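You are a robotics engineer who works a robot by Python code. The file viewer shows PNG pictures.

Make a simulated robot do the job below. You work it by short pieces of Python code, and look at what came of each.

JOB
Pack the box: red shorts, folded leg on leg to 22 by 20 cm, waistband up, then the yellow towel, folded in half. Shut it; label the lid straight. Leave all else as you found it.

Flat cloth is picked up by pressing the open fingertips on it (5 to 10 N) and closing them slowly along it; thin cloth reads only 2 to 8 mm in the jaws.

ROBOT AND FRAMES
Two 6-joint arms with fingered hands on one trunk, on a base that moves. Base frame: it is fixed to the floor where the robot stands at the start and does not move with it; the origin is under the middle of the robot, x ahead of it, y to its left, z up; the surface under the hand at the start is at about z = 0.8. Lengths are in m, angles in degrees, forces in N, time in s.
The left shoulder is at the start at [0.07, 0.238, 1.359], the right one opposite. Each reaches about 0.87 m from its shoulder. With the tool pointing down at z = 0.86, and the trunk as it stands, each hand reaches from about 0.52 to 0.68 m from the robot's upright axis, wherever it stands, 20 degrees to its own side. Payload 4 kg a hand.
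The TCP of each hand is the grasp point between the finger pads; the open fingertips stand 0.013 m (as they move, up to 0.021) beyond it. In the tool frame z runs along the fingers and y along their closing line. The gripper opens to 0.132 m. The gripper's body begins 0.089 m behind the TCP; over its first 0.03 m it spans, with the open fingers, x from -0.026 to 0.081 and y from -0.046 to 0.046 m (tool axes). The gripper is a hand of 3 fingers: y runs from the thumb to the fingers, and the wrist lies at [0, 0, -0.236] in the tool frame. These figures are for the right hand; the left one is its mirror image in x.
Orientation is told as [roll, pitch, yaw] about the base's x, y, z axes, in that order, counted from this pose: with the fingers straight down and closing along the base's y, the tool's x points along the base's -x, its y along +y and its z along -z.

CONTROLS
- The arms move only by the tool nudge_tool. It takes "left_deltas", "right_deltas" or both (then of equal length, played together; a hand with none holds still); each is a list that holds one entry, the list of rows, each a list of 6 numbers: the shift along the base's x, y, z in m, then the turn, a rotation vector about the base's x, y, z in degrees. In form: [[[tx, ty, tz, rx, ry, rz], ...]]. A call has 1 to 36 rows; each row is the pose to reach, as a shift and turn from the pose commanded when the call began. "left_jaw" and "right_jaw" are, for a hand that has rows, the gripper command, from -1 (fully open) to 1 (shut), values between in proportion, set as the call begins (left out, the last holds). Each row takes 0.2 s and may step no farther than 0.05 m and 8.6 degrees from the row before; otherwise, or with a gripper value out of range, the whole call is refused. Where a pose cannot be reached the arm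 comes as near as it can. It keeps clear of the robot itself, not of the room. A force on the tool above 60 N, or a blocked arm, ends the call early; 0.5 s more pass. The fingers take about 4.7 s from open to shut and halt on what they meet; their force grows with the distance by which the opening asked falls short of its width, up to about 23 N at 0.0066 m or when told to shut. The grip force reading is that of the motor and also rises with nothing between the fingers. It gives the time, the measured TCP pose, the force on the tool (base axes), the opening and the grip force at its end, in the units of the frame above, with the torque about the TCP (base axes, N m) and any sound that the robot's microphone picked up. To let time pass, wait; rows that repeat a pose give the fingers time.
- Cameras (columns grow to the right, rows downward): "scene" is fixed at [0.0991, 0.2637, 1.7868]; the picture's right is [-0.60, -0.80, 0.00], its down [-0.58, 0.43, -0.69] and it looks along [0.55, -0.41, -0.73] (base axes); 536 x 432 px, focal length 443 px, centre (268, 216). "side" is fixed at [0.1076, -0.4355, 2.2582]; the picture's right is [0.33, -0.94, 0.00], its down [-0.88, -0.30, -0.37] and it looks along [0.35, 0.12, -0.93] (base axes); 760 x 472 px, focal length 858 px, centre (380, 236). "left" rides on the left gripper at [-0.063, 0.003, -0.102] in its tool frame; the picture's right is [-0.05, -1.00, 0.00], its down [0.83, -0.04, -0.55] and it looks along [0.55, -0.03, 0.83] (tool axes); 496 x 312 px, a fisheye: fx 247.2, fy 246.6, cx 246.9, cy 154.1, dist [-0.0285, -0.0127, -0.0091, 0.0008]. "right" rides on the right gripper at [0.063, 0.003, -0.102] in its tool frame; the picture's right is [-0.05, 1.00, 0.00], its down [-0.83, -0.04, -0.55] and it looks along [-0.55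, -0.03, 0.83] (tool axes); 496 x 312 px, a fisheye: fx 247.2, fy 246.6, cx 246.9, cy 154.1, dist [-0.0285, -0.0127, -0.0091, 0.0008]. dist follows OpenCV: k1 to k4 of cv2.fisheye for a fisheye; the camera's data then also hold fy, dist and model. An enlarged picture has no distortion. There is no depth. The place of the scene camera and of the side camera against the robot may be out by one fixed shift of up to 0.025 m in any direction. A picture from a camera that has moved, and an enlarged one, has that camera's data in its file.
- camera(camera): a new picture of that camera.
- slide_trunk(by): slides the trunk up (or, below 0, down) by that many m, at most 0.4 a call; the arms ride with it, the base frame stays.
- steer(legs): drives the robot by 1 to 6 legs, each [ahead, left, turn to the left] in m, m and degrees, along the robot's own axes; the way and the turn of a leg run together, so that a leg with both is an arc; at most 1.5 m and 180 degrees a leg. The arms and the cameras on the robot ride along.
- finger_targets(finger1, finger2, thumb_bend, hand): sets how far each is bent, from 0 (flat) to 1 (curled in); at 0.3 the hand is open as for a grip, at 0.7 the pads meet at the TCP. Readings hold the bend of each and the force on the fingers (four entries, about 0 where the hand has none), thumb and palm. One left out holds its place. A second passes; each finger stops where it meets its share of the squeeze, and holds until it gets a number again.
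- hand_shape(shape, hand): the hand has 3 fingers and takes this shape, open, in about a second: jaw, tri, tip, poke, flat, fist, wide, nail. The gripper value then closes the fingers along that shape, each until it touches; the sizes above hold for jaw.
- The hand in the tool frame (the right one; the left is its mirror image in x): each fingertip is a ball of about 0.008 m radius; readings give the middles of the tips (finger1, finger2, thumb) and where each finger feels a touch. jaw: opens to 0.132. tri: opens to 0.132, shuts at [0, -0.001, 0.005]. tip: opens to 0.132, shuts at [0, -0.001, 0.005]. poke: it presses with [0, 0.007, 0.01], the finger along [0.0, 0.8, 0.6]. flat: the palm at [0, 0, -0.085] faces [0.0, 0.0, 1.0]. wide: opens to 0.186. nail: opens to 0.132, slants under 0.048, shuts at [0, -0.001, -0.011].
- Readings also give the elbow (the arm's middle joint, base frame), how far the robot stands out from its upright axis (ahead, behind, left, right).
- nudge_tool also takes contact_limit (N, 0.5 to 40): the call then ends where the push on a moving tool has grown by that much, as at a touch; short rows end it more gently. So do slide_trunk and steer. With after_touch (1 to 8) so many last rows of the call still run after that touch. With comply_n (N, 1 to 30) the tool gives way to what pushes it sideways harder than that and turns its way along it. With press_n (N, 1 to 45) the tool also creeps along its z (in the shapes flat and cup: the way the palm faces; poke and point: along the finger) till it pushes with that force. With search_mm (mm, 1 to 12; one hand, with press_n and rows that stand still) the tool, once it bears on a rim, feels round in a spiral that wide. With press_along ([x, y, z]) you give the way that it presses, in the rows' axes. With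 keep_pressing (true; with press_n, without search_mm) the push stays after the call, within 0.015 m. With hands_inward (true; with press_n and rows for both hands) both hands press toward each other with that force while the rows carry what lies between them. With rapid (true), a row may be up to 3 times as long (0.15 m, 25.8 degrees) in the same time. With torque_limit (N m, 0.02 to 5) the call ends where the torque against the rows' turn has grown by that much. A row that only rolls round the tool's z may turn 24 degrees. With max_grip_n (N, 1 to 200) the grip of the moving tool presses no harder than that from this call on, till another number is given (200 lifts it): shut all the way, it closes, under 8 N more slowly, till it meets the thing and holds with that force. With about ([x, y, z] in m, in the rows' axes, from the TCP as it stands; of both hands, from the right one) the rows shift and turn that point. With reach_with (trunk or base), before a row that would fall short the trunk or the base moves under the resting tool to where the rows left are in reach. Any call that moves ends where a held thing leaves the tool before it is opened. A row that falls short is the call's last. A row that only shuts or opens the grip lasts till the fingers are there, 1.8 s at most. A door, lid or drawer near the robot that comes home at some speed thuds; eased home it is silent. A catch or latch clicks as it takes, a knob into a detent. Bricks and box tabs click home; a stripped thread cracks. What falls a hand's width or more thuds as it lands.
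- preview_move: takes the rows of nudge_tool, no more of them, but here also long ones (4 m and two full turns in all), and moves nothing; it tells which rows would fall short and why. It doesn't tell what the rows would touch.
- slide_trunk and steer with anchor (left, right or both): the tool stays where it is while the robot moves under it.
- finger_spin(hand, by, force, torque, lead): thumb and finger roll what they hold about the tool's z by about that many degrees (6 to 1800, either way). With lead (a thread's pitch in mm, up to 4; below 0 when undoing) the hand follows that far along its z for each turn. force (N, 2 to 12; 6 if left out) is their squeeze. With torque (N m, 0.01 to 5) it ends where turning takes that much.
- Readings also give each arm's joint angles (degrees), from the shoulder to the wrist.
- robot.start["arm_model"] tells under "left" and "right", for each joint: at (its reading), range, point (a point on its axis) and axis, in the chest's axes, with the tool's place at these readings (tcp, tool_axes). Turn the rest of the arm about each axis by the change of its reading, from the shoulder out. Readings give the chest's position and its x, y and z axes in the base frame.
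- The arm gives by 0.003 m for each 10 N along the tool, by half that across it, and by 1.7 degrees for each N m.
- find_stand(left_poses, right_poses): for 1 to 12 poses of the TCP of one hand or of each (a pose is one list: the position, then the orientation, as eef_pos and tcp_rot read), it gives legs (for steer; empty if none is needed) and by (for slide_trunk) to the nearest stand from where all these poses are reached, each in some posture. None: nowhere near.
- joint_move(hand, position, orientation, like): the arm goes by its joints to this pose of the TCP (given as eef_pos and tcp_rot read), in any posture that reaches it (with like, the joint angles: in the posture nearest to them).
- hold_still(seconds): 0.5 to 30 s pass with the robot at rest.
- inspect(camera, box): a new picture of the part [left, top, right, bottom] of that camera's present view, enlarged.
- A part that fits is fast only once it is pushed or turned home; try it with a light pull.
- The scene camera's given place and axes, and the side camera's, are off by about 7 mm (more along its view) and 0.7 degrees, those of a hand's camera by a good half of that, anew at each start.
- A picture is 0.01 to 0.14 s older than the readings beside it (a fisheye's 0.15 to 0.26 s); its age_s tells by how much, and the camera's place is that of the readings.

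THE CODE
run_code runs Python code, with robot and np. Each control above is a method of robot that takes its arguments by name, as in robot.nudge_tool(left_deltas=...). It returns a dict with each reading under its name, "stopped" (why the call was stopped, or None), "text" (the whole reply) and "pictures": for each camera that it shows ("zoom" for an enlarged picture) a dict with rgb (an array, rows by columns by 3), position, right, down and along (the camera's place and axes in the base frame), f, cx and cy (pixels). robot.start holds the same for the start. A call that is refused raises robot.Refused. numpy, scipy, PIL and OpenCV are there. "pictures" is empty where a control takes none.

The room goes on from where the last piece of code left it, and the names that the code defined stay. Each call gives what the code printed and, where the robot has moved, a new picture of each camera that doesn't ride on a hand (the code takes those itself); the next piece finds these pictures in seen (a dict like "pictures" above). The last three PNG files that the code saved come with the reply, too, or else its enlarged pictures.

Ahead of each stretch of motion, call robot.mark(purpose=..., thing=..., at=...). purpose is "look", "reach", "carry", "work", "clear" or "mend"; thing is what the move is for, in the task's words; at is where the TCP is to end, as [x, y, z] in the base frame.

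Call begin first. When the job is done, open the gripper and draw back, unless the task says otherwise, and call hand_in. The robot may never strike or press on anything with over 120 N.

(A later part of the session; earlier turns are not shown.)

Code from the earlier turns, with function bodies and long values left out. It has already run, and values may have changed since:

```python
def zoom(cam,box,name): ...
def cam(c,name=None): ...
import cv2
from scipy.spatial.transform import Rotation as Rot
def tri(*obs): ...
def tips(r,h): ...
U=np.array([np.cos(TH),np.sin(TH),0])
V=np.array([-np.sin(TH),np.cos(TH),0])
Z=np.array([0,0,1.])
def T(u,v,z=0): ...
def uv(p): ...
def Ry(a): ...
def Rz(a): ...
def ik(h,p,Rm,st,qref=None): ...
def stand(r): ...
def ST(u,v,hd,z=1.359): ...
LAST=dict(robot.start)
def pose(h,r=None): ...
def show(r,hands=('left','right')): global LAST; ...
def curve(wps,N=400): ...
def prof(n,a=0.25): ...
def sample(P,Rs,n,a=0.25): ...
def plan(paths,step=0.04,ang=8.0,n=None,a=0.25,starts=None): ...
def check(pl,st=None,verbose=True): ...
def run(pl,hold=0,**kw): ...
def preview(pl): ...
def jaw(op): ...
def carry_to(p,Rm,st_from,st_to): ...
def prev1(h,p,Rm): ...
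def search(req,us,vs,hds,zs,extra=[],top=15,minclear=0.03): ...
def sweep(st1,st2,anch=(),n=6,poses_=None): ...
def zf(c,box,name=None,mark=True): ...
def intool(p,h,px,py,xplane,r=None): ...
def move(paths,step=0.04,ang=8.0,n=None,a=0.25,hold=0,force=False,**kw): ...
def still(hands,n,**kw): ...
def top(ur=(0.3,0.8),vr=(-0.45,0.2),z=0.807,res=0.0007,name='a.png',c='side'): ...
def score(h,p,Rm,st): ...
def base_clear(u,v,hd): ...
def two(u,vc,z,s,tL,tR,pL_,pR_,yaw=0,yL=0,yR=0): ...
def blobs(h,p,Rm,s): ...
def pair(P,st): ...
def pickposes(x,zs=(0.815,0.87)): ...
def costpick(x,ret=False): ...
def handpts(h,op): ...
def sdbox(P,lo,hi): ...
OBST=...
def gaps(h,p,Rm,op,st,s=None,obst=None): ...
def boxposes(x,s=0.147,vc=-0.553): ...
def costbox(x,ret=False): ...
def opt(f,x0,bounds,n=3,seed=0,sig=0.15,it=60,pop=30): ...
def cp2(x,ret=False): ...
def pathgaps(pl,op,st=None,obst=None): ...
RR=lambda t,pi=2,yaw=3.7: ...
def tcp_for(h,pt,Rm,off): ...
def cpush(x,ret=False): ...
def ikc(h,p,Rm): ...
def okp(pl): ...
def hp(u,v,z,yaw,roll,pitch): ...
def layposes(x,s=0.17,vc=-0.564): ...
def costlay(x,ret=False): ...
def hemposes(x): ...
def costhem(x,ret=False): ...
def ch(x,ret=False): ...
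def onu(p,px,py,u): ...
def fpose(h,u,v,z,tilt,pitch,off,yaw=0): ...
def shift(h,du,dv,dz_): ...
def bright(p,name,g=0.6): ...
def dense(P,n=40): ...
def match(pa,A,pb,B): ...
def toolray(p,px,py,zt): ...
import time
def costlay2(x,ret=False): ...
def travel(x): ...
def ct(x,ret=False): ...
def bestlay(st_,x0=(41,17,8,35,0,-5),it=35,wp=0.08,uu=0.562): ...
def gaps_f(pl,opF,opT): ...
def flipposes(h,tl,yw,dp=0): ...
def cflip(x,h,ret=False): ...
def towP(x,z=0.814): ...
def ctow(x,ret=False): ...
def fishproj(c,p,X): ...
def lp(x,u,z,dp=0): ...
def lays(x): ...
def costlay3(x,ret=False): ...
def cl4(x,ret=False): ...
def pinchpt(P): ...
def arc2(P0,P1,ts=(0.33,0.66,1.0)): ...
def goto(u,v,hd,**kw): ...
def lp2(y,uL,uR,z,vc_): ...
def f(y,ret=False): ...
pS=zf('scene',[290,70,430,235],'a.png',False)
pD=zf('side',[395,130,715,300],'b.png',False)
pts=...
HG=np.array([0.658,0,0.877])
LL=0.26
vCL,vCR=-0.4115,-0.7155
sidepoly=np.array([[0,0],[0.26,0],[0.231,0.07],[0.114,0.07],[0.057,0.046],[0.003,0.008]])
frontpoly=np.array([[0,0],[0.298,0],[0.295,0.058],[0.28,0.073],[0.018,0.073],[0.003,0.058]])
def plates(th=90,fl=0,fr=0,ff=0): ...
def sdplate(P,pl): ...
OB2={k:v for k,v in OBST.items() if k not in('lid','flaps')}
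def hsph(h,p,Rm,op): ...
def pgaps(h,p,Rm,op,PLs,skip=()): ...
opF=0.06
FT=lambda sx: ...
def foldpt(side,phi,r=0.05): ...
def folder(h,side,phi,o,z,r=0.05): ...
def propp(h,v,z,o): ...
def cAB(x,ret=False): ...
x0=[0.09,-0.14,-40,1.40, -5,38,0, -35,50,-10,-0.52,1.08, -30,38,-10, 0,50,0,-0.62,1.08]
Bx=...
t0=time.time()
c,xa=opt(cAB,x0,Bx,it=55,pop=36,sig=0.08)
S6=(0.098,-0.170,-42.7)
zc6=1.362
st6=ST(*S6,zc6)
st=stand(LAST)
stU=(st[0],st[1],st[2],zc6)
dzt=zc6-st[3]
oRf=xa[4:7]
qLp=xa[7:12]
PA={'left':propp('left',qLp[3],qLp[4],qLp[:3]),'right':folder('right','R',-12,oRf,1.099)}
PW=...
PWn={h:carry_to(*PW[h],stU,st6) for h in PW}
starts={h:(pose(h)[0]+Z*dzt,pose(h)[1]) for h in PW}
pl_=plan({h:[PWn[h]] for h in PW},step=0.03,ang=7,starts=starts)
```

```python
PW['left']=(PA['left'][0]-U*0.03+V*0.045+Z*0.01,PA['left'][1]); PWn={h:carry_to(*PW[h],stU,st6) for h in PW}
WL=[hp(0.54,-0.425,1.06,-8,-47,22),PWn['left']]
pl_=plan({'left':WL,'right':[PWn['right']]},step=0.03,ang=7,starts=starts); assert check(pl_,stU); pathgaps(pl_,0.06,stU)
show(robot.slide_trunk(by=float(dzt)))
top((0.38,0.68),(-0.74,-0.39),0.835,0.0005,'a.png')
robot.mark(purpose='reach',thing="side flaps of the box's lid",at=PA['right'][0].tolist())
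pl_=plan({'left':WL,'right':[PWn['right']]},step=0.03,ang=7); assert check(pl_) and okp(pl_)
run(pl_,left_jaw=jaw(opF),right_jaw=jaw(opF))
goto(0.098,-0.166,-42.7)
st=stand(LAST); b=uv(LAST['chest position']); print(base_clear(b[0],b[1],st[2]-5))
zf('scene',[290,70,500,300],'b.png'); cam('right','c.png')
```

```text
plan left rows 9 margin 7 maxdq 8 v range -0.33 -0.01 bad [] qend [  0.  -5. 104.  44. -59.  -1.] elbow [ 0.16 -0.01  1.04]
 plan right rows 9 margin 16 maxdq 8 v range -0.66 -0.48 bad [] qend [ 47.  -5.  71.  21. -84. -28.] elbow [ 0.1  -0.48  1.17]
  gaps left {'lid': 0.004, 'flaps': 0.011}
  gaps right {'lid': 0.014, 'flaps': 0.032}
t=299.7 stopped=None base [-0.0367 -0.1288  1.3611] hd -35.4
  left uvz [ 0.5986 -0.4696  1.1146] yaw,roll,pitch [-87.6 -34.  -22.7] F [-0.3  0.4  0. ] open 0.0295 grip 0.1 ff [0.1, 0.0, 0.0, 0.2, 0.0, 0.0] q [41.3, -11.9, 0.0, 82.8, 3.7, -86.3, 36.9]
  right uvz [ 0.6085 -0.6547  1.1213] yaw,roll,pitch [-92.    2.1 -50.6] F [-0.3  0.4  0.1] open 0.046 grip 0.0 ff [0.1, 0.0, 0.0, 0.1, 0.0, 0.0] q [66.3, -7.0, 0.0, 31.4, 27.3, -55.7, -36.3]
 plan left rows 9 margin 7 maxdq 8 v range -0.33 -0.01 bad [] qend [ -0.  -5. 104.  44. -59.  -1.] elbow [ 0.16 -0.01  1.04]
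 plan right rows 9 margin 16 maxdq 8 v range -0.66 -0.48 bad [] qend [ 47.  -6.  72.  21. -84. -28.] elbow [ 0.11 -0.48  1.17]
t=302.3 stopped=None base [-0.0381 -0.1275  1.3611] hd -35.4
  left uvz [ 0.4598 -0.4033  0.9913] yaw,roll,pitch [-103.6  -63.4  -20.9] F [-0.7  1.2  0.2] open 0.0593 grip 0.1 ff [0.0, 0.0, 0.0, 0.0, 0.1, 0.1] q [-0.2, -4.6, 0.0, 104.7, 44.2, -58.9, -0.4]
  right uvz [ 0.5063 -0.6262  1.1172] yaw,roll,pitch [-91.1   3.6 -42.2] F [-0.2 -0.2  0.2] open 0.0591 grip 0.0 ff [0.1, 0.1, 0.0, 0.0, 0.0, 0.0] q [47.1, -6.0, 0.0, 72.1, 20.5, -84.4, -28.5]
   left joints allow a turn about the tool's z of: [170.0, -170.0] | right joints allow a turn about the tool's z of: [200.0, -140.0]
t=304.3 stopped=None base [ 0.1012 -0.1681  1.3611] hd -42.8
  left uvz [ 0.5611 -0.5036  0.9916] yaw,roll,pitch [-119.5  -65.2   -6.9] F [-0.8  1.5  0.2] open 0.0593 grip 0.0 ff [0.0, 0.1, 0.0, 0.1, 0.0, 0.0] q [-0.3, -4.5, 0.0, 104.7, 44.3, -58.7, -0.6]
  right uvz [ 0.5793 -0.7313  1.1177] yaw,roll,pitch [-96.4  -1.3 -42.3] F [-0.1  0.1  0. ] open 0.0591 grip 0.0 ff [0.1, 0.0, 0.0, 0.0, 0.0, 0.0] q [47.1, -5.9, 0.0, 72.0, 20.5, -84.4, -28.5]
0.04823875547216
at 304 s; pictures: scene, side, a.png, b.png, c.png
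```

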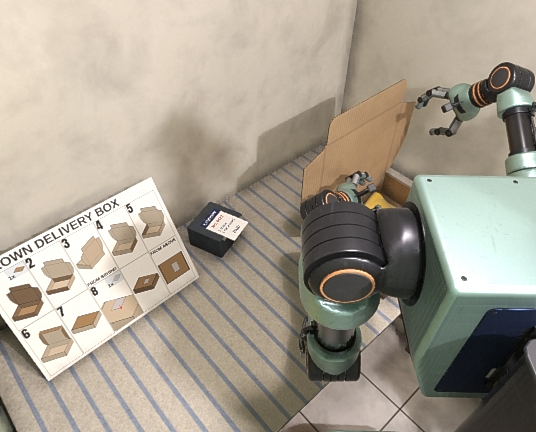

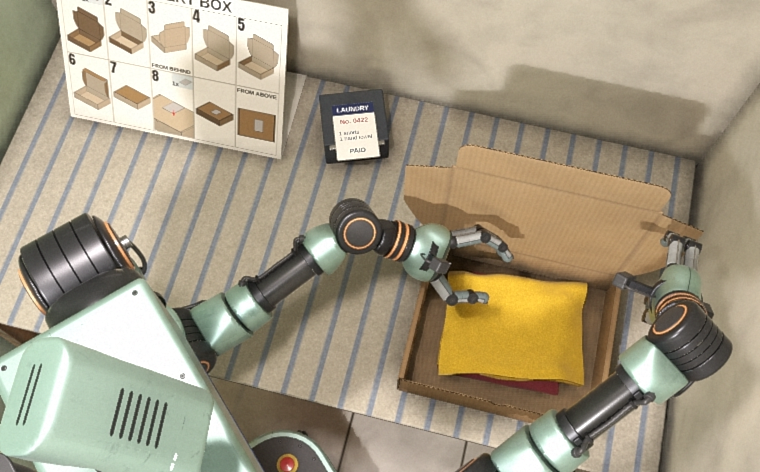

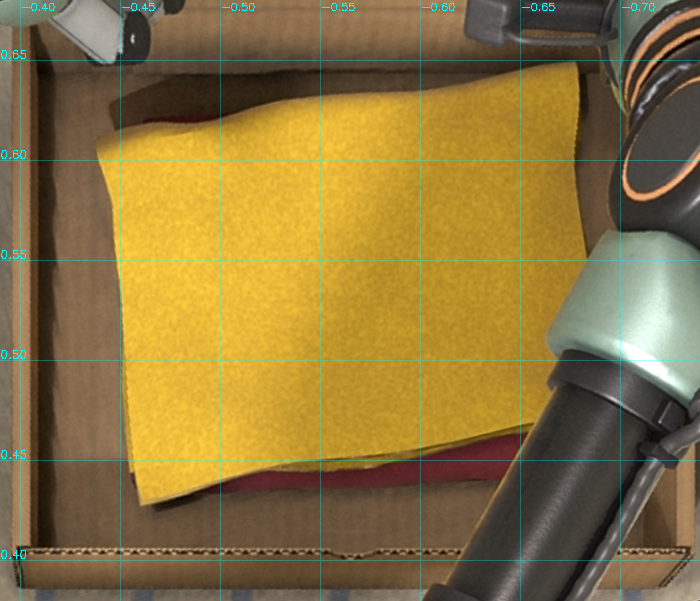

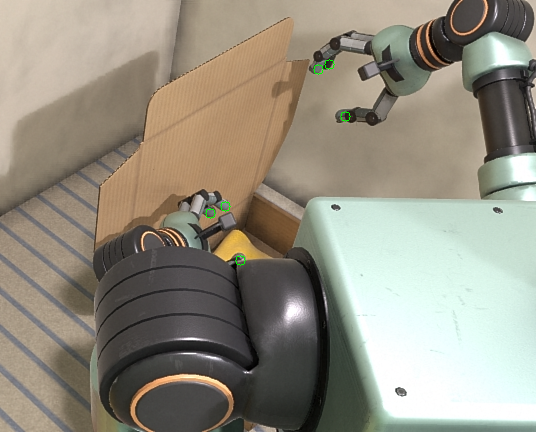

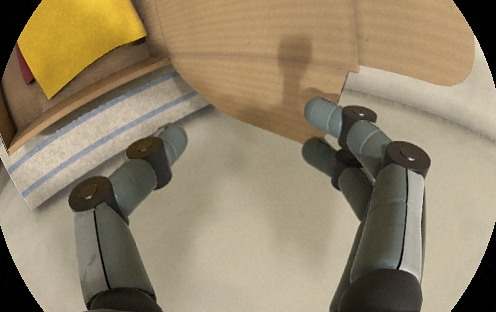

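```python
pRz=zoom('right',[240,30,400,190],'a.png'); pD=zf('side',[620,170,720,270],'b.png'); pS=zf('scene',[380,70,450,140],'c.png')
```

```text
a.png (496, 496, 3) {'position': array([ 0.5752, -0.6191,  1.1988]), 'right': array([ 0.7388, -0.0981,  0.6668]), 'down': array([-0.4138, -0.847 ,  0.3338]), 'along': array([ 0.5321, -0.5225, -0.6663]), 'f': 574.1, 'cx': 17.5, 'cy': 392.6, 'age_s': 0.231}
at 304 s; pictures: a.png, b.png, c.png
```

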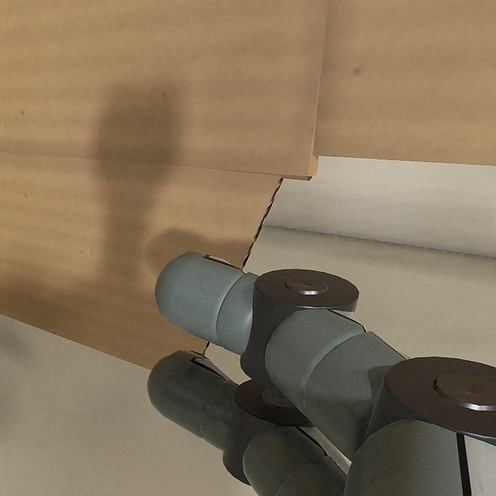

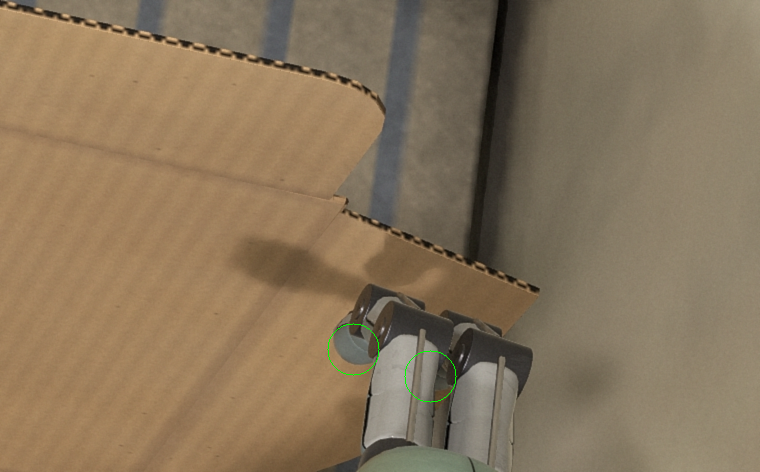

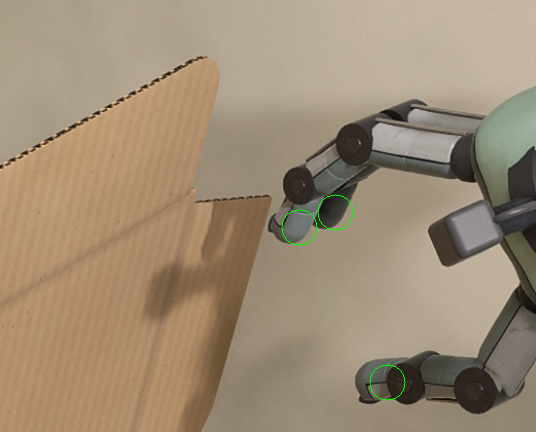

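```python
for nm,o in dict(root=((pRz,282,179),(pD,342,211),(pS,198,202)),root2=((pRz,282,179),(pD,342,211)),lidcorner=((pRz,312,177),(pD,346,199),(pS,195,189)),ear=((pD,538,292),(pS,270,198))).items():
    X,e=tri(*o); print(nm,uv(X).round(4),np.round(e,4))
st=stand(LAST)
def cA(y,ret=False):
    sc=[]; Pp=propp('left',y[6],y[7],y[3:6])
    for phi in(-12,55,128):
        P={'left':Pp,'right':folder('right','R',phi,y[:3],1.094)}; PLs=plates(90,0,max(phi,0))
        g1=pgaps('right',*P['right'],opF,PLs,skip=(0,1,2,6,7,8)); g2=pgaps('left',*Pp,opF,{k:v for k,v in PLs.items() if k in('fL','fR')})
        sc+=pair(P,st)+[1000*min(g1.values())+2,700*min(g2.values()),500*min(min(gaps(h,*P[h],opF,st,obst=OB2).values()) for h in P)]
    sc=np.array(sc)
    if ret: return sc.round().reshape(3,-1)
    return np.sqrt((np.maximum(0,8-sc)**2).sum())+0.004*(y[1]-38)**2+0.002*(y[0]**2+y[2]**2)+15*y[6]-15*y[7]
c,ya=opt(cA,xa[4:12],[(-25,10),(20,60),(-25,25),(-72,10),(10,80),(-50,20),(-0.62,-0.44),(1.0,1.11)],it=30,pop=24,sig=0.07); print(c,ya.round(3),cA(ya,True),sep='\n')
```

```text
root [ 0.6574 -0.7156  1.1328] [0.0017 0.0013 0.0011]
root2 [ 0.6599 -0.716   1.1307] [0.0011 0.0011]
lidcorner [ 0.6594 -0.7149  1.1386] [0.0013 0.0009 0.0006]
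ear [ 0.66   -0.7851  1.1053] [0.0002 0.0002]
-24.244332947243464
[ -1.537  42.211  -4.074 -58.652  27.945 -18.567  -0.514   1.11 ]
[[ 8.  9. 59.  8. 20. 17.]
 [ 8. 18. 58. 11. 20. 22.]
 [ 8.  9. 38. 17. 20. 52.]]
at 304 s; pictures: none, as the robot has not moved
```

```python
HG=np.array([0.659,0,0.877])
def plangaps(pl,op,PLs,skip=()):
    for h,(p,r,_) in pl.items():
        G=[pgaps(h,p[i],r[i].as_matrix(),op[h] if isinstance(op,dict) else op,PLs,skip) for i in range(len(p))]
        print('  plates',h,{k:round(min(g[k] for g in G),3) for k in G[0] if min(g[k] for g in G)<0.04})
oRf=ya[:3]; Pp=propp('left',ya[6],ya[7],ya[3:6]); Pf=folder('right','R',-12,oRf,1.096)
P={'left':[(Pp[0]-U*0.025+V*0.015-Z*0.02,Pp[1]),Pp],'right':[(Pf[0]-U*0.028+V*0.005+Z*0.043,Pf[1]),(Pf[0]+Z*0.03,Pf[1]),Pf]}
pl_=plan(P,step=0.016,ang=5); assert check(pl_) and okp(pl_); plangaps(pl_,opF,plates()); pathgaps(pl_,opF,obst=OB2)
run(pl_)
print([uv(tips(LAST,h)).round(3) for h in('left','right')])
zf('side',[480,130,740,300],'a.png'); zf('scene',[290,60,470,220],'b.png'); cam('right','c.png')
```

```text
plan left rows 11 margin 5 maxdq 3 v range -0.34 -0.08 bad [] qend [ 15.  -6. 102.  40. -73.  11.] elbow [ 0.37 -0.14  1.06]
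 plan right rows 11 margin 16 maxdq 9 v range -0.75 -0.54 bad [] qend [ 64.  -7.  31.  21. -59. -38.] elbow [ 0.23 -0.56  1.25]
  plates left {'lid': 0.001, 'fL': 0.028, 'fF': 0.016}
  plates right {'lid': 0.033, 'fR': 0.006, 'fF': 0.034}
  gaps left {}
  gaps right {'rwall': 0.035}
t=307.7 stopped=None base [ 0.1016 -0.1685  1.3611] hd -42.8
  left uvz [ 0.5818 -0.547   1.0648] yaw,roll,pitch [-127.2  -62.7    4.9] F [-0.6  1.2  0.4] open 0.0593 grip 0.1 ff [0.0, 0.0, 0.1, 0.0, 0.0, 0.0] q [14.4, -5.7, 0.0, 102.3, 40.2, -72.6, 11.5]
  right uvz [ 0.6466 -0.7718  1.0742] yaw,roll,pitch [-92.9  -4.1 -42. ] F [-0.4  0.   0.2] open 0.0591 grip 0.1 ff [0.1, 0.0, 0.1, 0.0, 0.0, 0.0] q [63.5, -6.8, 0.0, 32.8, 20.4, -60.6, -37.6]
   left joints allow a turn about the tool's z of: [180.0, -160.0] | right joints allow a turn about the tool's z of: [210.0, -130.0]
[array([[ 0.606, -0.567,  1.09 ],
       [ 0.62 , -0.558,  1.071],
       [ 0.549, -0.541,  1.045]]), array([[ 0.678, -0.762,  1.095],
       [ 0.676, -0.786,  1.095],
       [ 0.62 , -0.771,  1.045]])]
at 308 s; pictures: scene, side, a.png, b.png, c.png
```

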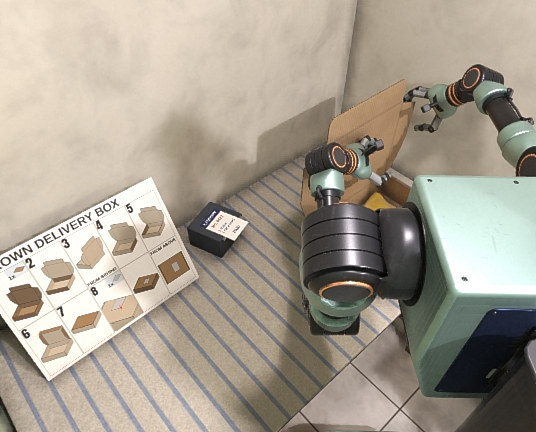

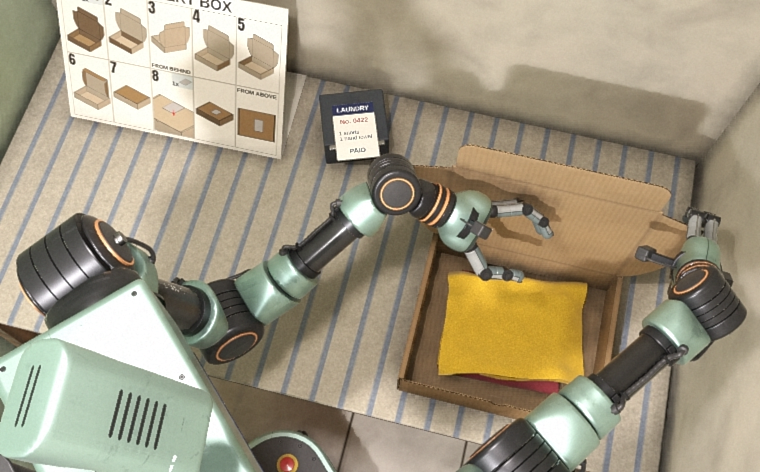

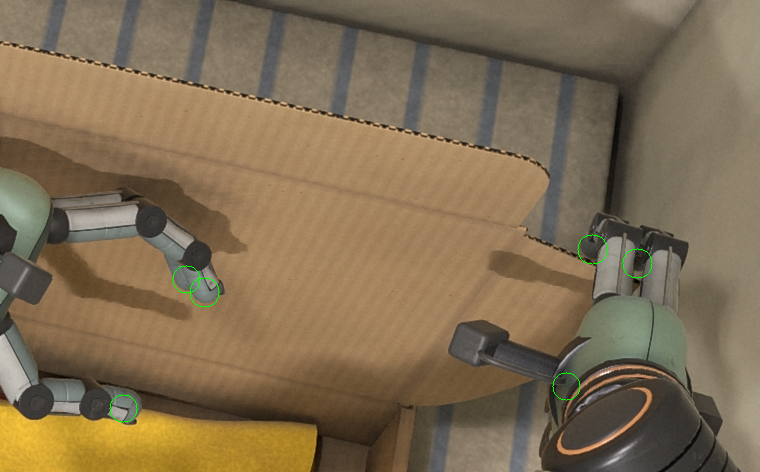

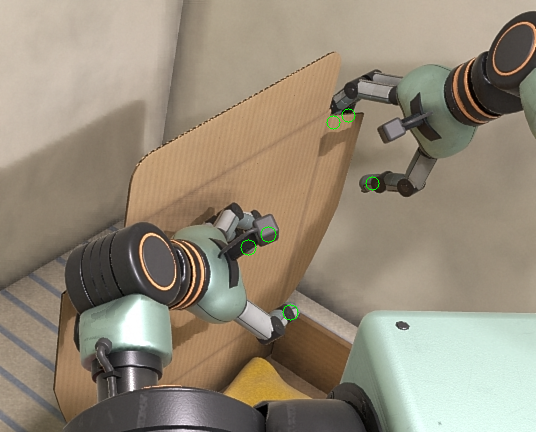

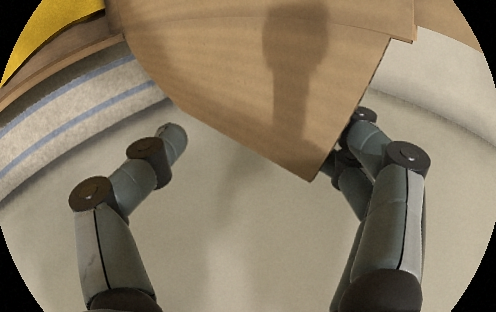

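```python
robot.mark(purpose='work',thing="right side flap of the lid",at=folder('right','R',125,oRf,1.096)[0].tolist())
pl_=plan({'right':[folder('right','R',ph,oRf,1.096) for ph in(5,25,45,60)]},step=0.009,ang=5); assert check(pl_)
run(pl_,hold=2,contact_limit=8); print(LAST['left_force'],LAST['right_force'],LAST['right_torque'],LAST['left_finger forces'])
zf('side',[390,130,740,450],'a.png'); zf('scene',[290,60,470,220],'b.png'); cam('right','c.png')
```

```text
plan right rows 10 margin 16 maxdq 5 v range -0.76 -0.54 bad [] qend [ 48.  -5.  63.  20. -75. -35.] elbow [ 0.2  -0.54  1.17]
t=311.1 stopped=None base [ 0.1008 -0.1686  1.3611] hd -42.8
  right uvz [ 0.5872 -0.7598  1.0758] yaw,roll,pitch [-93.6  -4.3 -42. ] F [ 2.  -2.8  3.2] open 0.0595 grip 0.0 ff [4.4, 0.0, 0.1, 0.1, 0.0, 0.0] q [47.7, -4.9, 0.0, 63.1, 19.4, -75.0, -34.1]
   right joints allow a turn about the tool's z of: [200.0, -130.0]
[-3.6, 2.0, 0.7] [2.2, -2.6, 3.2] [0.15, 0.06, -0.13] [0.0, 2.8, 0.1, 0.0, 0.1, 0.1]
at 311 s; pictures: scene, side, a.png, b.png, c.png
```

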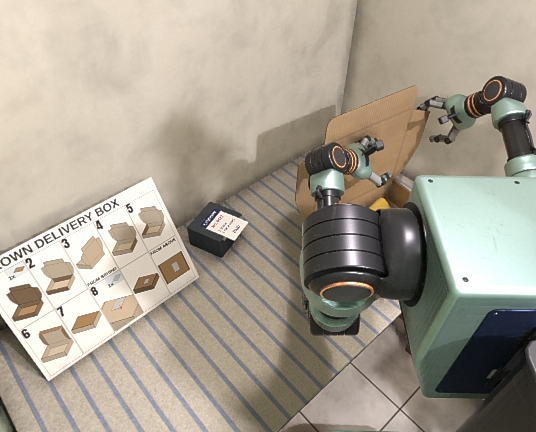

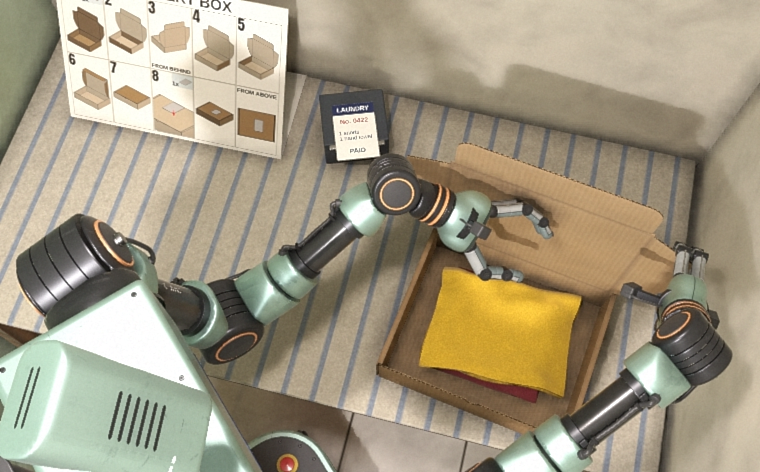

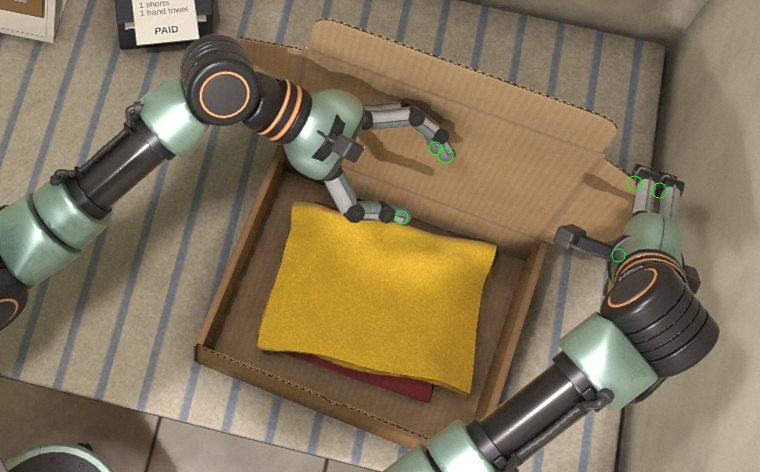

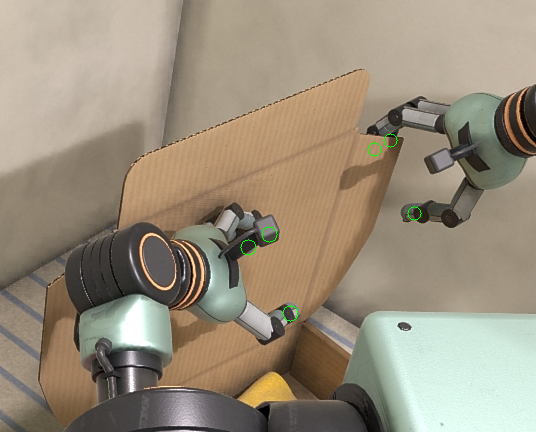

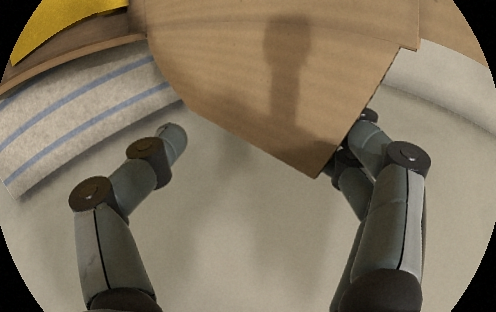

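```python
top((0.30,0.72),(-0.80,-0.32),0.878,0.0007,'a.png'); pD=zf('side',[395,130,715,300],'b.png',False); pS=zf('scene',[290,70,450,235],'c.png',False)
```

```text
at 311 s; pictures: a.png, b.png, c.png
```

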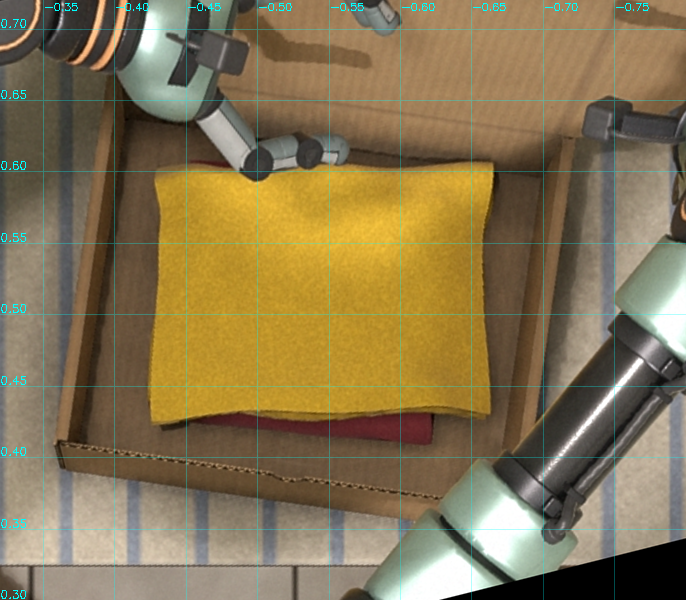

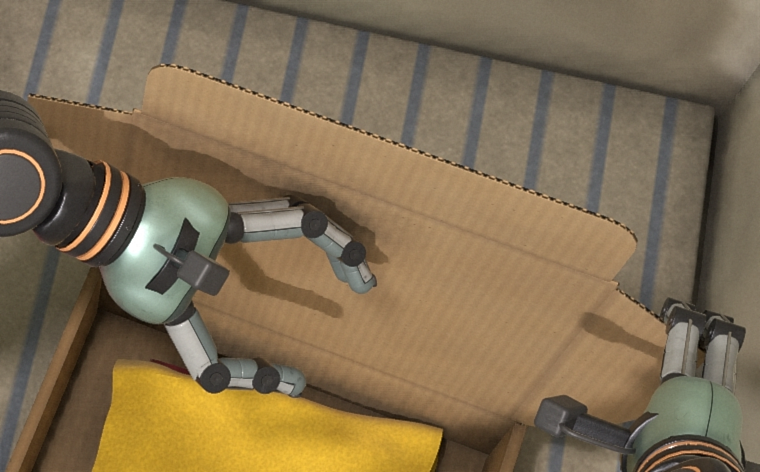

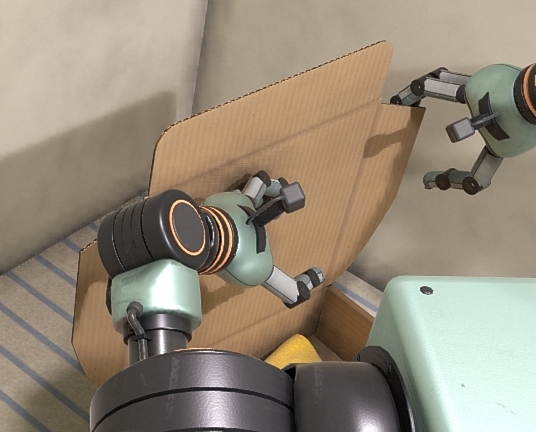

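```python
pR=cam('right')
def fishray(p,px,py):
    xy=cv2.fisheye.undistortPoints(np.array([[[px,py]]],float),np.array([[247.2,0,246.9],[0,246.6,154.1],[0,0,1]]),np.array([-0.0285,-0.0127,-0.0091,0.0008]))[0,0]
    q=dict(p); q.update(f=1.0,cx=0.0,cy=0.0); return (q,xy[0],xy[1])
for nm,o in dict(lidcornerR=((pD,617,283),(pS,381,98),fishray(pR,419,50)),root=((pD,618,290),(pS,383,104),fishray(pR,399,47)),earR=((pS,425,108),fishray(pR,317,177)),earL=((pD,29,97),(pS,80,252)),topL=((pD,166,65),(pS,166,131)),topR=((pD,628,228),(pS,386,41))).items():
    X,e=tri(*o); print(nm,uv(X).round(4),np.round(e,4))
print(uv(tips(LAST,'right')).round(4))
```

```text
lidcornerR [ 0.6082 -0.7079  1.1593] [0.0053 0.0184 0.0222]
root [ 0.6093 -0.7144  1.1473] [0.0076 0.0161 0.0222]
earR [ 0.5974 -0.7567  1.1138] [0.0043 0.0043]
earL [ 0.6741 -0.3393  1.1087] [0.0005 0.0005]
topL [ 0.6605 -0.4212  1.2092] [0.0005 0.0005]
topR [ 0.6253 -0.6948  1.2058] [0.0007 0.0007]
[[ 0.619  -0.7505  1.0973]
 [ 0.6171 -0.7748  1.098 ]
 [ 0.5607 -0.7583  1.0466]]
at 311 s; pictures: none, as the robot has not moved
```

```python
BX=dict(c=np.array([0.646,-0.560,0.877]),psi=-7.9); HW=0.152
def bx(a,b,z):  # a along the box's depth (away), b to its left, from the hinge's middle
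    return np.array([BX['c'][0],BX['c'][1],0])+Rz(BX['psi'])@np.array([a,b,0])+[0,0,z]
def plates(th=90,fl=0,fr=0,ff=0):
    Rb=Rz(BX['psi']); H=BX['c']; t=np.radians(th); e=Rb@np.array([-np.cos(t),0,np.sin(t)]); n=Rb@np.array([-np.sin(t),0,-np.cos(t)]); vv=Rb@np.array([0,1.,0]); c=lambda a:np.cos(np.radians(a)); s=lambda a:np.sin(np.radians(a))
    return {'lid':(H-vv*HW,vv,e,np.array([[0,0],[2*HW,0],[2*HW,LL],[0,LL]])),'fL':(H+vv*HW,e,vv*c(fl)+n*s(fl),sidepoly),'fR':(H-vv*HW,e,-vv*c(fr)+n*s(fr),sidepoly),'fF':(H-vv*(HW-0.003)+e*LL,vv,e*c(ff)+n*s(ff),frontpoly)}
def flappt(sg,phi,r,off,z):
    a=np.radians(phi); q=np.array([0,sg*HW])+np.array([-np.sin(a),sg*np.cos(a)])*r+np.array([np.cos(a),sg*np.sin(a)])*off
    return bx(q[0],q[1],z)
def digit(k,op):  # 0:+x finger, 1:-x finger, 2:thumb
    y=0.008+op/2; return np.array([[0.012,y,0.005],[-0.012,y,0.005],[0,-y,0.004]][k])
def toT(p,Rm): return (T(*p),Rz(5)@Rm)
def crank0(sg,kA,kB,aB,zB,gam,rf=0.052,zA=1.097):
    A=flappt(sg,0,rf,0.0098,zA); Bp=bx(-0.0098,sg*(HW+aB),zB); d=np.linalg.norm(A-Bp); op=np.sqrt(d*d-0.012**2)-0.016
    t=digit(kA,op)-digit(kB,op); t/=np.linalg.norm(t); w=(A-Bp)/d
    def fr(a,ref): b=ref-a*(a@ref); b/=np.linalg.norm(b); return np.c_[a,b,np.cross(a,b)]
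    Rm=Rot.from_rotvec(w*np.radians(gam)).as_matrix()@fr(w,np.array([0,0,-1.]))@fr(t,np.array([0,0,1.])).T
    return A,Bp,Rm,op
def crankpose(sg,kA,kB,par,phi):
    A,Bp,Rm,op=crank0(sg,kA,kB,*par); L=np.linalg.norm((A-Bp)[:2]); o=flappt(sg,phi,0,0.0098,A[2]); d=flappt(sg,phi,1,0.0098,A[2])-o
    e=(o-Bp)[:2]; b_=e@d[:2]; r=-b_+np.sqrt(b_*b_-e@e+L*L); A2=o+d*r
    ang=np.degrees(np.arctan2(*(A2-Bp)[1::-1])-np.arctan2(*(A-Bp)[1::-1])); R2=Rz(ang)@Rm
    return toT(Bp-R2@digit(kB,op),R2),op,r,A2,R2
def evalh(h,P,op,PLs,st_,skip):
    g=pgaps(h,*P,op,PLs,skip); s=ik(h,*P,st_); g2=gaps(h,*P,op,st_,s=s,obst=OB2)
    if s is not None:
        Q=uv(np.array([s['wr']+(s['el']-s['wr'])*t for t in(0.25,0.5)])); g['arm']=min(float((sdplate(Q,v)-0.048).min()) for v in PLs.values())
    return [score(h,*P,st_),1000*min(g.values())+5,500*min(g2.values())]
def pose2(sg,kA,R1,rv,phi,op,r=0.052,zA=1.097):
    R2=Rot.from_rotvec(rv,degrees=True).as_matrix()@R1; return toT(flappt(sg,phi,r,0.0098,zA)-R2@digit(kA,op),R2)
def ccrank(x,h,kA,kB,st_,ret=False):
    sg=1 if h=='left' else -1; sc=[]; Ps=[]; par=x[:4]
    for phi in(0,25,50):
        P,op,r,A2,R2=crankpose(sg,kA,kB,par,phi); Ps.append(P)
        sc+=evalh(h,P,op,plates(90,phi,phi),st_,(6*kA,6*kB,6*kA+1,6*kB+1))+[(0.063-r)*1000+8]
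    for phi,f in((70,0.35),(95,0.7),(120,1)):
        P=pose2(sg,kA,R2,x[4:7]*f,phi,op,min(r,0.056)); Ps.append(P); sc+=evalh(h,P,op,plates(90,phi,phi),st_,(6*kA,6*kA+1))+[8]
    sc=np.array(sc)
    if ret: return sc.round().reshape(6,-1).T,round(op,3),Ps
    return np.sqrt((np.maximum(0,8-sc)**2).sum())+0.0002*(x[4:7]**2).sum()+max(0,op-0.12)*1000
Bc=[(-0.07,-0.003),(1.02,1.12),(-80,80),(0.04,0.058),(-50,50),(-50,50),(-70,70)]
st=stand(LAST); RES={}
for h,kA,kB in(('right',0,2),('right',1,2),('left',0,2),('left',1,2),('left',2,0),('left',2,1)):
  for zc in(1.40,):
    st_=(st[0],st[1],st[2],zc); best=None
    for g0 in(-35,35):
        c,x=opt(lambda x:ccrank(x,h,kA,kB,st_),[-0.02,1.08,g0,0.05,0,0,0],Bc,it=22,pop=20,sig=0.14)
        if best is None or c<best[0]: best=(c,x)
    RES[h,kA,kB]=best; print(h,kA,kB,zc,round(best[0],1),best[1].round(3).tolist(),*ccrank(best[1],h,kA,kB,st_,True)[:2],sep='\n' if best[0]<40 else ' ')
```

```text
right
0
2
1.4
15.9
[-0.023, 1.115, 39.448, 0.058, 32.15, -19.16, 3.745]
[[ 5. 16.  1.  7. 13. 16.]
 [ 1.  5.  5.  4.  3.  2.]
 [ 6. 26. 41. 47. 47. 45.]
 [13. 10.  2.  8.  8.  8.]]
0.068
right
1
2
1.4
11.6
[-0.033, 1.101, 30.405, 0.056, 38.745, -37.348, 4.668]
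[[ 6. 11.  1. 10. 18. 22.]
 [ 2.  4. 10. 11. 16. 12.]
 [25. 29. 37. 41. 37. 31.]
 [15. 12.  4.  8.  8.  8.]]
0.074
left
0
2
1.4
4.0
[-0.003, 1.12, -14.445, 0.04, -48.79, 11.124, 7.534]
[[  7.   7.   5.  17.  10.  19.]
 [ 12.  12.   8.   8.  12.   6.]
 [106. 106. 106. 105. 104.  99.]
 [ 31.  27.  22.   8.   8.   8.]]
0.035
left
1
2
1.4
13.9
[-0.005, 1.12, -12.459, 0.04, -46.523, -19.321, -70.0]
[[  5.   5.   4.  15.  25.  44.]
 [  5.   4.   1.   1.   8.  16.]
 [105. 105. 104. 104. 101.  87.]
 [ 31.  27.  22.   8.   8.   8.]]
0.037
left
2
0
1.4
3.4
[-0.003, 1.12, -11.237, 0.04, -23.085, -47.656, -70.0]
[[  7.   8.   7.  15.  16.  27.]
 [ 13.  11.   8.  24.  24.  14.]
 [106. 106. 106. 105. 105. 104.]
 [ 31.  27.  22.   8.   8.   8.]]
0.035
left
2
1
1.4
12.1
[-0.004, 1.12, -10.172, 0.04, -27.026, -5.548, -64.984]
[[  6.   7.   6.  16.  26.  24.]
 [  1.   3.   1.  11.  27.  18.]
 [106. 106. 106. 105. 105. 103.]
 [ 31.  27.  22.   8.   8.   8.]]
0.036
at 311 s; pictures: none, as the robot has not moved
```

```python
def chain(op):
    y=0.008+op/2
    dip=(np.interp(op,[0,0.024,0.054,0.132],[0.024,0.036,0.05,0.078]),np.interp(op,[0,0.054,0.132],[-0.011,-0.015,-0.02]))
    pip=(np.interp(op,[0,0.024,0.054,0.132],[0.048,0.056,0.063,0.072]),np.interp(op,[0,0.054,0.132],[-0.042,-0.052,-0.058]))
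    return np.array([[y,0.005],dip,pip])
def fing(op):
    c=chain(op); t=np.linspace(0,1,7)[:,None]; Q=np.vstack([c[0]+(c[1]-c[0])*t,(c[1]+(c[2]-c[1])*t)[1:]]); r=np.r_[np.linspace(0.008,0.0092,7),np.linspace(0.0095,0.011,6)]
    return np.vstack([np.c_[np.full(13,x),Q] for x in(0.012,-0.012)]),np.r_[r,r]
def flapangle(sg,p,Rm,op,hi=140):
    "angle to which the fingers have pushed the flap, coming from the lid's inner side"
    Q,r=fing(op); Q=Q@Rm.T+p; key='fL' if sg>0 else 'fR'; prev=None
    for phi in np.arange(hi,-21,-5.):
        d=(sdplate(Q,plates(90,phi,phi)[key])-r).min()
        if d<0 and prev is not None:
            ph=phi+5*d/(d-prev); return ph,Q,r
        prev=max(d,0)
    return None,Q,r
def hookq(sg,phi,Q,r):
    "angle between the contact normal and the flap's normal; how deep the tip stands behind the flap"
    pl=plates(90,phi,phi)['fL' if sg>0 else 'fR']; d=sdplate(Q,pl); i=np.argmin(d-r); n=flappt(sg,phi,0,1,0)-flappt(sg,phi,0,0,0)
    w=(Q-pl[0])@n; return np.degrees(np.arccos(np.clip(w[i]/(d[i]+0.0015),-1,1))),max(w[0],w[13]),i
def humanR(sg,inw,el,roll):
    "tool z: turned inward by inw, down by el; y outward, rolled up by roll (box frame)"
    z=np.array([np.cos(np.radians(el))*np.cos(np.radians(inw)),-sg*np.cos(np.radians(el))*np.sin(np.radians(inw)),-np.sin(np.radians(el))])
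    y=np.cross([0,0,1.],z)*sg; y/=np.linalg.norm(y); up=np.cross(z,y)*sg; y=y*np.cos(np.radians(roll))+up*np.sin(np.radians(roll))
    return Rz(BX['psi'])@np.c_[np.cross(y,z),y,z]
def hpose(sg,x,dl,op=None):
    inw,el,roll,aB,zB,op0=x[:6]; op=op or op0; Rm=Rz(sg*dl)@humanR(sg,inw,el,roll); Bp=bx(-0.0098,sg*(HW+aB),zB)
    return Bp-Rm@digit(2,op),Rm,op
for sg,h in((-1,'right'),(1,'left')):
  for x in([18,25,0,-0.03,1.06,0.085],[22,25,30,-0.02,1.05,0.08],[25,35,20,-0.02,1.06,0.075]):
    out=[]
    for dl in(0,10,20,30):
        p,Rm,op=hpose(sg,x,dl); ph,Q,r=flapangle(sg,p,Rm,op,80)
        out.append((None if ph is None else (round(ph),np.round(hookq(sg,ph,Q,r),3).tolist()),round(score(h,*toT(p,Rm),st)),round(gaps(h,*toT(p,Rm),op,st,obst=OB2)['rwall'],3)))
    print(h,x,*out,sep='\n   ')
```

```text
right
   [18, 25, 0, -0.03, 1.06, 0.085]
   ((-1, [53.28, 0.026, 17.0]), 11, 0.024)
   ((11, [49.101, 0.024, 16.0]), 19, 0.044)
   ((23, [51.167, 0.021, 15.0]), 9, 0.054)
   ((33, [39.876, 0.017, 13.0]), -2, 0.064)
right
   [22, 25, 30, -0.02, 1.05, 0.08]
   ((-8, [81.359, 0.037, 22.0]), 5, 0.011)
   ((1, [78.944, 0.032, 21.0]), 20, 0.045)
   ((10, [81.533, 0.028, 20.0]), 16, 0.051)
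   ((19, [44.193, 0.024, 17.0]), 3, 0.059)
right
   [25, 35, 20, -0.02, 1.06, 0.075]
   ((-16, [69.266, 0.033, 20.0]), 2, 0.006)
   ((-5, [40.305, 0.03, 18.0]), 17, 0.036)
   ((6, [52.822, 0.028, 18.0]), 17, 0.045)
   ((16, [36.746, 0.026, 16.0]), 10, 0.053)
left
   [18, 25, 0, -0.03, 1.06, 0.085]
   ((-1, [53.28, 0.026, 4.0]), -28, 0.404)
   ((11, [49.101, 0.024, 3.0]), -49, 0.401)
   ((23, [51.167, 0.021, 2.0]), -63, 0.393)
   ((33, [39.876, 0.017, 0.0]), -69, 0.383)
left
   [22, 25, 30, -0.02, 1.05, 0.08]
   ((-8, [81.359, 0.037, 9.0]), -18, 0.417)
   ((1, [78.944, 0.032, 8.0]), -39, 0.414)
   ((10, [81.533, 0.028, 7.0]), -55, 0.407)
   ((19, [44.193, 0.024, 4.0]), -64, 0.397)
left
   [25, 35, 20, -0.02, 1.06, 0.075]
   ((-16, [69.266, 0.033, 7.0]), -8, 0.416)
   ((-5, [40.305, 0.03, 5.0]), -29, 0.413)
   ((6, [52.822, 0.028, 5.0]), -46, 0.406)
   ((16, [36.746, 0.026, 3.0]), -57, 0.397)
at 311 s; pictures: none, as the robot has not moved
```

```python
import time
p1=cam('scene','scene.png'); p2=cam('side','side.png')
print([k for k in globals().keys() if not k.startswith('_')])
print(LAST['text'])
```

```text
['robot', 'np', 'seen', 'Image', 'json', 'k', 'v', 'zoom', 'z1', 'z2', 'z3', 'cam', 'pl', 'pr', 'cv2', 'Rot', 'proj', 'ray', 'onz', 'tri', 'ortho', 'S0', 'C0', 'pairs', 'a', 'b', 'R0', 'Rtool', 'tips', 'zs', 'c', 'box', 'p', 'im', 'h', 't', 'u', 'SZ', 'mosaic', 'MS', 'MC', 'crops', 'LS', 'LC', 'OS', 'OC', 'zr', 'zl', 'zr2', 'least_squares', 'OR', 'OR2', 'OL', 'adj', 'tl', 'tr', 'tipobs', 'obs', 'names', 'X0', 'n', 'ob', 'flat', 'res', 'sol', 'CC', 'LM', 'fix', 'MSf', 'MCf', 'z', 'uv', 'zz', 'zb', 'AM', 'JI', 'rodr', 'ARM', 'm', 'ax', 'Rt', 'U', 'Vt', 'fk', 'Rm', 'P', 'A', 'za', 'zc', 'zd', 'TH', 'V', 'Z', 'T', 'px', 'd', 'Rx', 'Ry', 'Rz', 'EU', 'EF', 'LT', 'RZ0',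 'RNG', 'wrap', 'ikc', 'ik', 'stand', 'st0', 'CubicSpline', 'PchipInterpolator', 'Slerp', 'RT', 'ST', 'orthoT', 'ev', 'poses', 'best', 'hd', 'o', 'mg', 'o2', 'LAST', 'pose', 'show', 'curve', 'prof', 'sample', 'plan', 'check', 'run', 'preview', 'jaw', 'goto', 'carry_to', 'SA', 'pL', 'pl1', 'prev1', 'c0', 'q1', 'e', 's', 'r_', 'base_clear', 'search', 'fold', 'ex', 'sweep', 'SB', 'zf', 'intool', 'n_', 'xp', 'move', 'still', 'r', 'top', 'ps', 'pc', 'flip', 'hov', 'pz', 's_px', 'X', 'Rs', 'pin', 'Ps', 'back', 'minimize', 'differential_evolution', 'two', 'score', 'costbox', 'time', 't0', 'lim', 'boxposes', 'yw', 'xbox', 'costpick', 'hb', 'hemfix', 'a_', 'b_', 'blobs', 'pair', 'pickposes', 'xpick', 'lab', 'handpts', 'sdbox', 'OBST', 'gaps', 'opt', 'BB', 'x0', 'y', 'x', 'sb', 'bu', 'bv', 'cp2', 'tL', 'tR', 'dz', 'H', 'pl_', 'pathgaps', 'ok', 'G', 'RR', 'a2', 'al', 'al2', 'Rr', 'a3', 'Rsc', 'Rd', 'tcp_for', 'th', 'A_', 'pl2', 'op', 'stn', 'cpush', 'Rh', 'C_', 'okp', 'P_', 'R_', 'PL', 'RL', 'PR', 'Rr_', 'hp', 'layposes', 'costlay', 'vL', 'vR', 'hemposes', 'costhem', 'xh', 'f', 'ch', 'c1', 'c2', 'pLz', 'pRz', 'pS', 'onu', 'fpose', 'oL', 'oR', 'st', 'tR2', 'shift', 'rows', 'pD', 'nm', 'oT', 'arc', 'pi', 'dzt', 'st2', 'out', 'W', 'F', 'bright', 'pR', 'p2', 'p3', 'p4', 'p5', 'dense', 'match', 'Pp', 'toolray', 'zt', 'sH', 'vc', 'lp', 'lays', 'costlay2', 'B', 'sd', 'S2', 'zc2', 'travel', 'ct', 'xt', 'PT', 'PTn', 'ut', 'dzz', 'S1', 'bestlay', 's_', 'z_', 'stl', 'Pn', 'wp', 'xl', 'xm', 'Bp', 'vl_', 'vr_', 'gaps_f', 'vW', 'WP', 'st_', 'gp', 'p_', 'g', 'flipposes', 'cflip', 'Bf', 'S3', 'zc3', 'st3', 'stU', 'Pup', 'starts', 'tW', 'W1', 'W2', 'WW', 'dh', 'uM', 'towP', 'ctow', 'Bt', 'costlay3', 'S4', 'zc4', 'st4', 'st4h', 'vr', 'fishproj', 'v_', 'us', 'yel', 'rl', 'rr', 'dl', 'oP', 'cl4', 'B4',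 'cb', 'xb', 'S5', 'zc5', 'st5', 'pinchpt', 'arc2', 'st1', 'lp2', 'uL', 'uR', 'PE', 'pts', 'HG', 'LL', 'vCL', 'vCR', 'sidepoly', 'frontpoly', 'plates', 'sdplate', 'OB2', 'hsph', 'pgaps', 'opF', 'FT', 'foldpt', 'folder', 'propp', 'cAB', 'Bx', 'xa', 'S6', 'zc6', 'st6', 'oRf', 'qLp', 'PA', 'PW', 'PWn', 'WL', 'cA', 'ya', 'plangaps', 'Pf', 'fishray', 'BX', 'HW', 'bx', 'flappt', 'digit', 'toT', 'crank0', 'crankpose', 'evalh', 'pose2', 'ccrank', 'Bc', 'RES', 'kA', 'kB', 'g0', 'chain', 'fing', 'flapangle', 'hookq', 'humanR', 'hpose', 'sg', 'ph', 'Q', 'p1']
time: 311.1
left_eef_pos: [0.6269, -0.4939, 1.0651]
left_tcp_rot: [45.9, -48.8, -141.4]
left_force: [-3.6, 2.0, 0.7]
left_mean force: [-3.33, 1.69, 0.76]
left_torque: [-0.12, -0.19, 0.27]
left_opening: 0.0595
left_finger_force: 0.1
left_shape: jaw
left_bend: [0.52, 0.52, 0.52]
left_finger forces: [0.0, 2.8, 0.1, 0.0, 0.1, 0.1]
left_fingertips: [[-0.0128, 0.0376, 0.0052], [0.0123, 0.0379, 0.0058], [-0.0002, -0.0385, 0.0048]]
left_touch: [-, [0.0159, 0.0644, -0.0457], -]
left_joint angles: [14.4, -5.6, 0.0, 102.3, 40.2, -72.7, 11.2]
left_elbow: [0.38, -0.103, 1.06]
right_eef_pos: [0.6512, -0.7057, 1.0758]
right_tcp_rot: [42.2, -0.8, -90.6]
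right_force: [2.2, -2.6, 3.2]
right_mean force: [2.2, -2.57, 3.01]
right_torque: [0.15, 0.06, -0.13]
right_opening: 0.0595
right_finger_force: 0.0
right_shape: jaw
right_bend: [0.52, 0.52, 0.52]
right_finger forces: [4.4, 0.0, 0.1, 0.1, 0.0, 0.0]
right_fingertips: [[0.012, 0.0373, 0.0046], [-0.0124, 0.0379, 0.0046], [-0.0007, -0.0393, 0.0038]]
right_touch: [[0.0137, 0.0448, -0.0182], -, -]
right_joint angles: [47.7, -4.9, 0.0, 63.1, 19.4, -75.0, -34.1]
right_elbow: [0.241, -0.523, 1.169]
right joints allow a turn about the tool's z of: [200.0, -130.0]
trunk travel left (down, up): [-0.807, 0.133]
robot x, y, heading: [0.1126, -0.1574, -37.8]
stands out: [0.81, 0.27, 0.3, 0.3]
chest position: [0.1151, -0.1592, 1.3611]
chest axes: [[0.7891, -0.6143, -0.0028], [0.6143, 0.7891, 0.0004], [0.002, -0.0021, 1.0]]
at 311 s; pictures: scene.png, side.png
```

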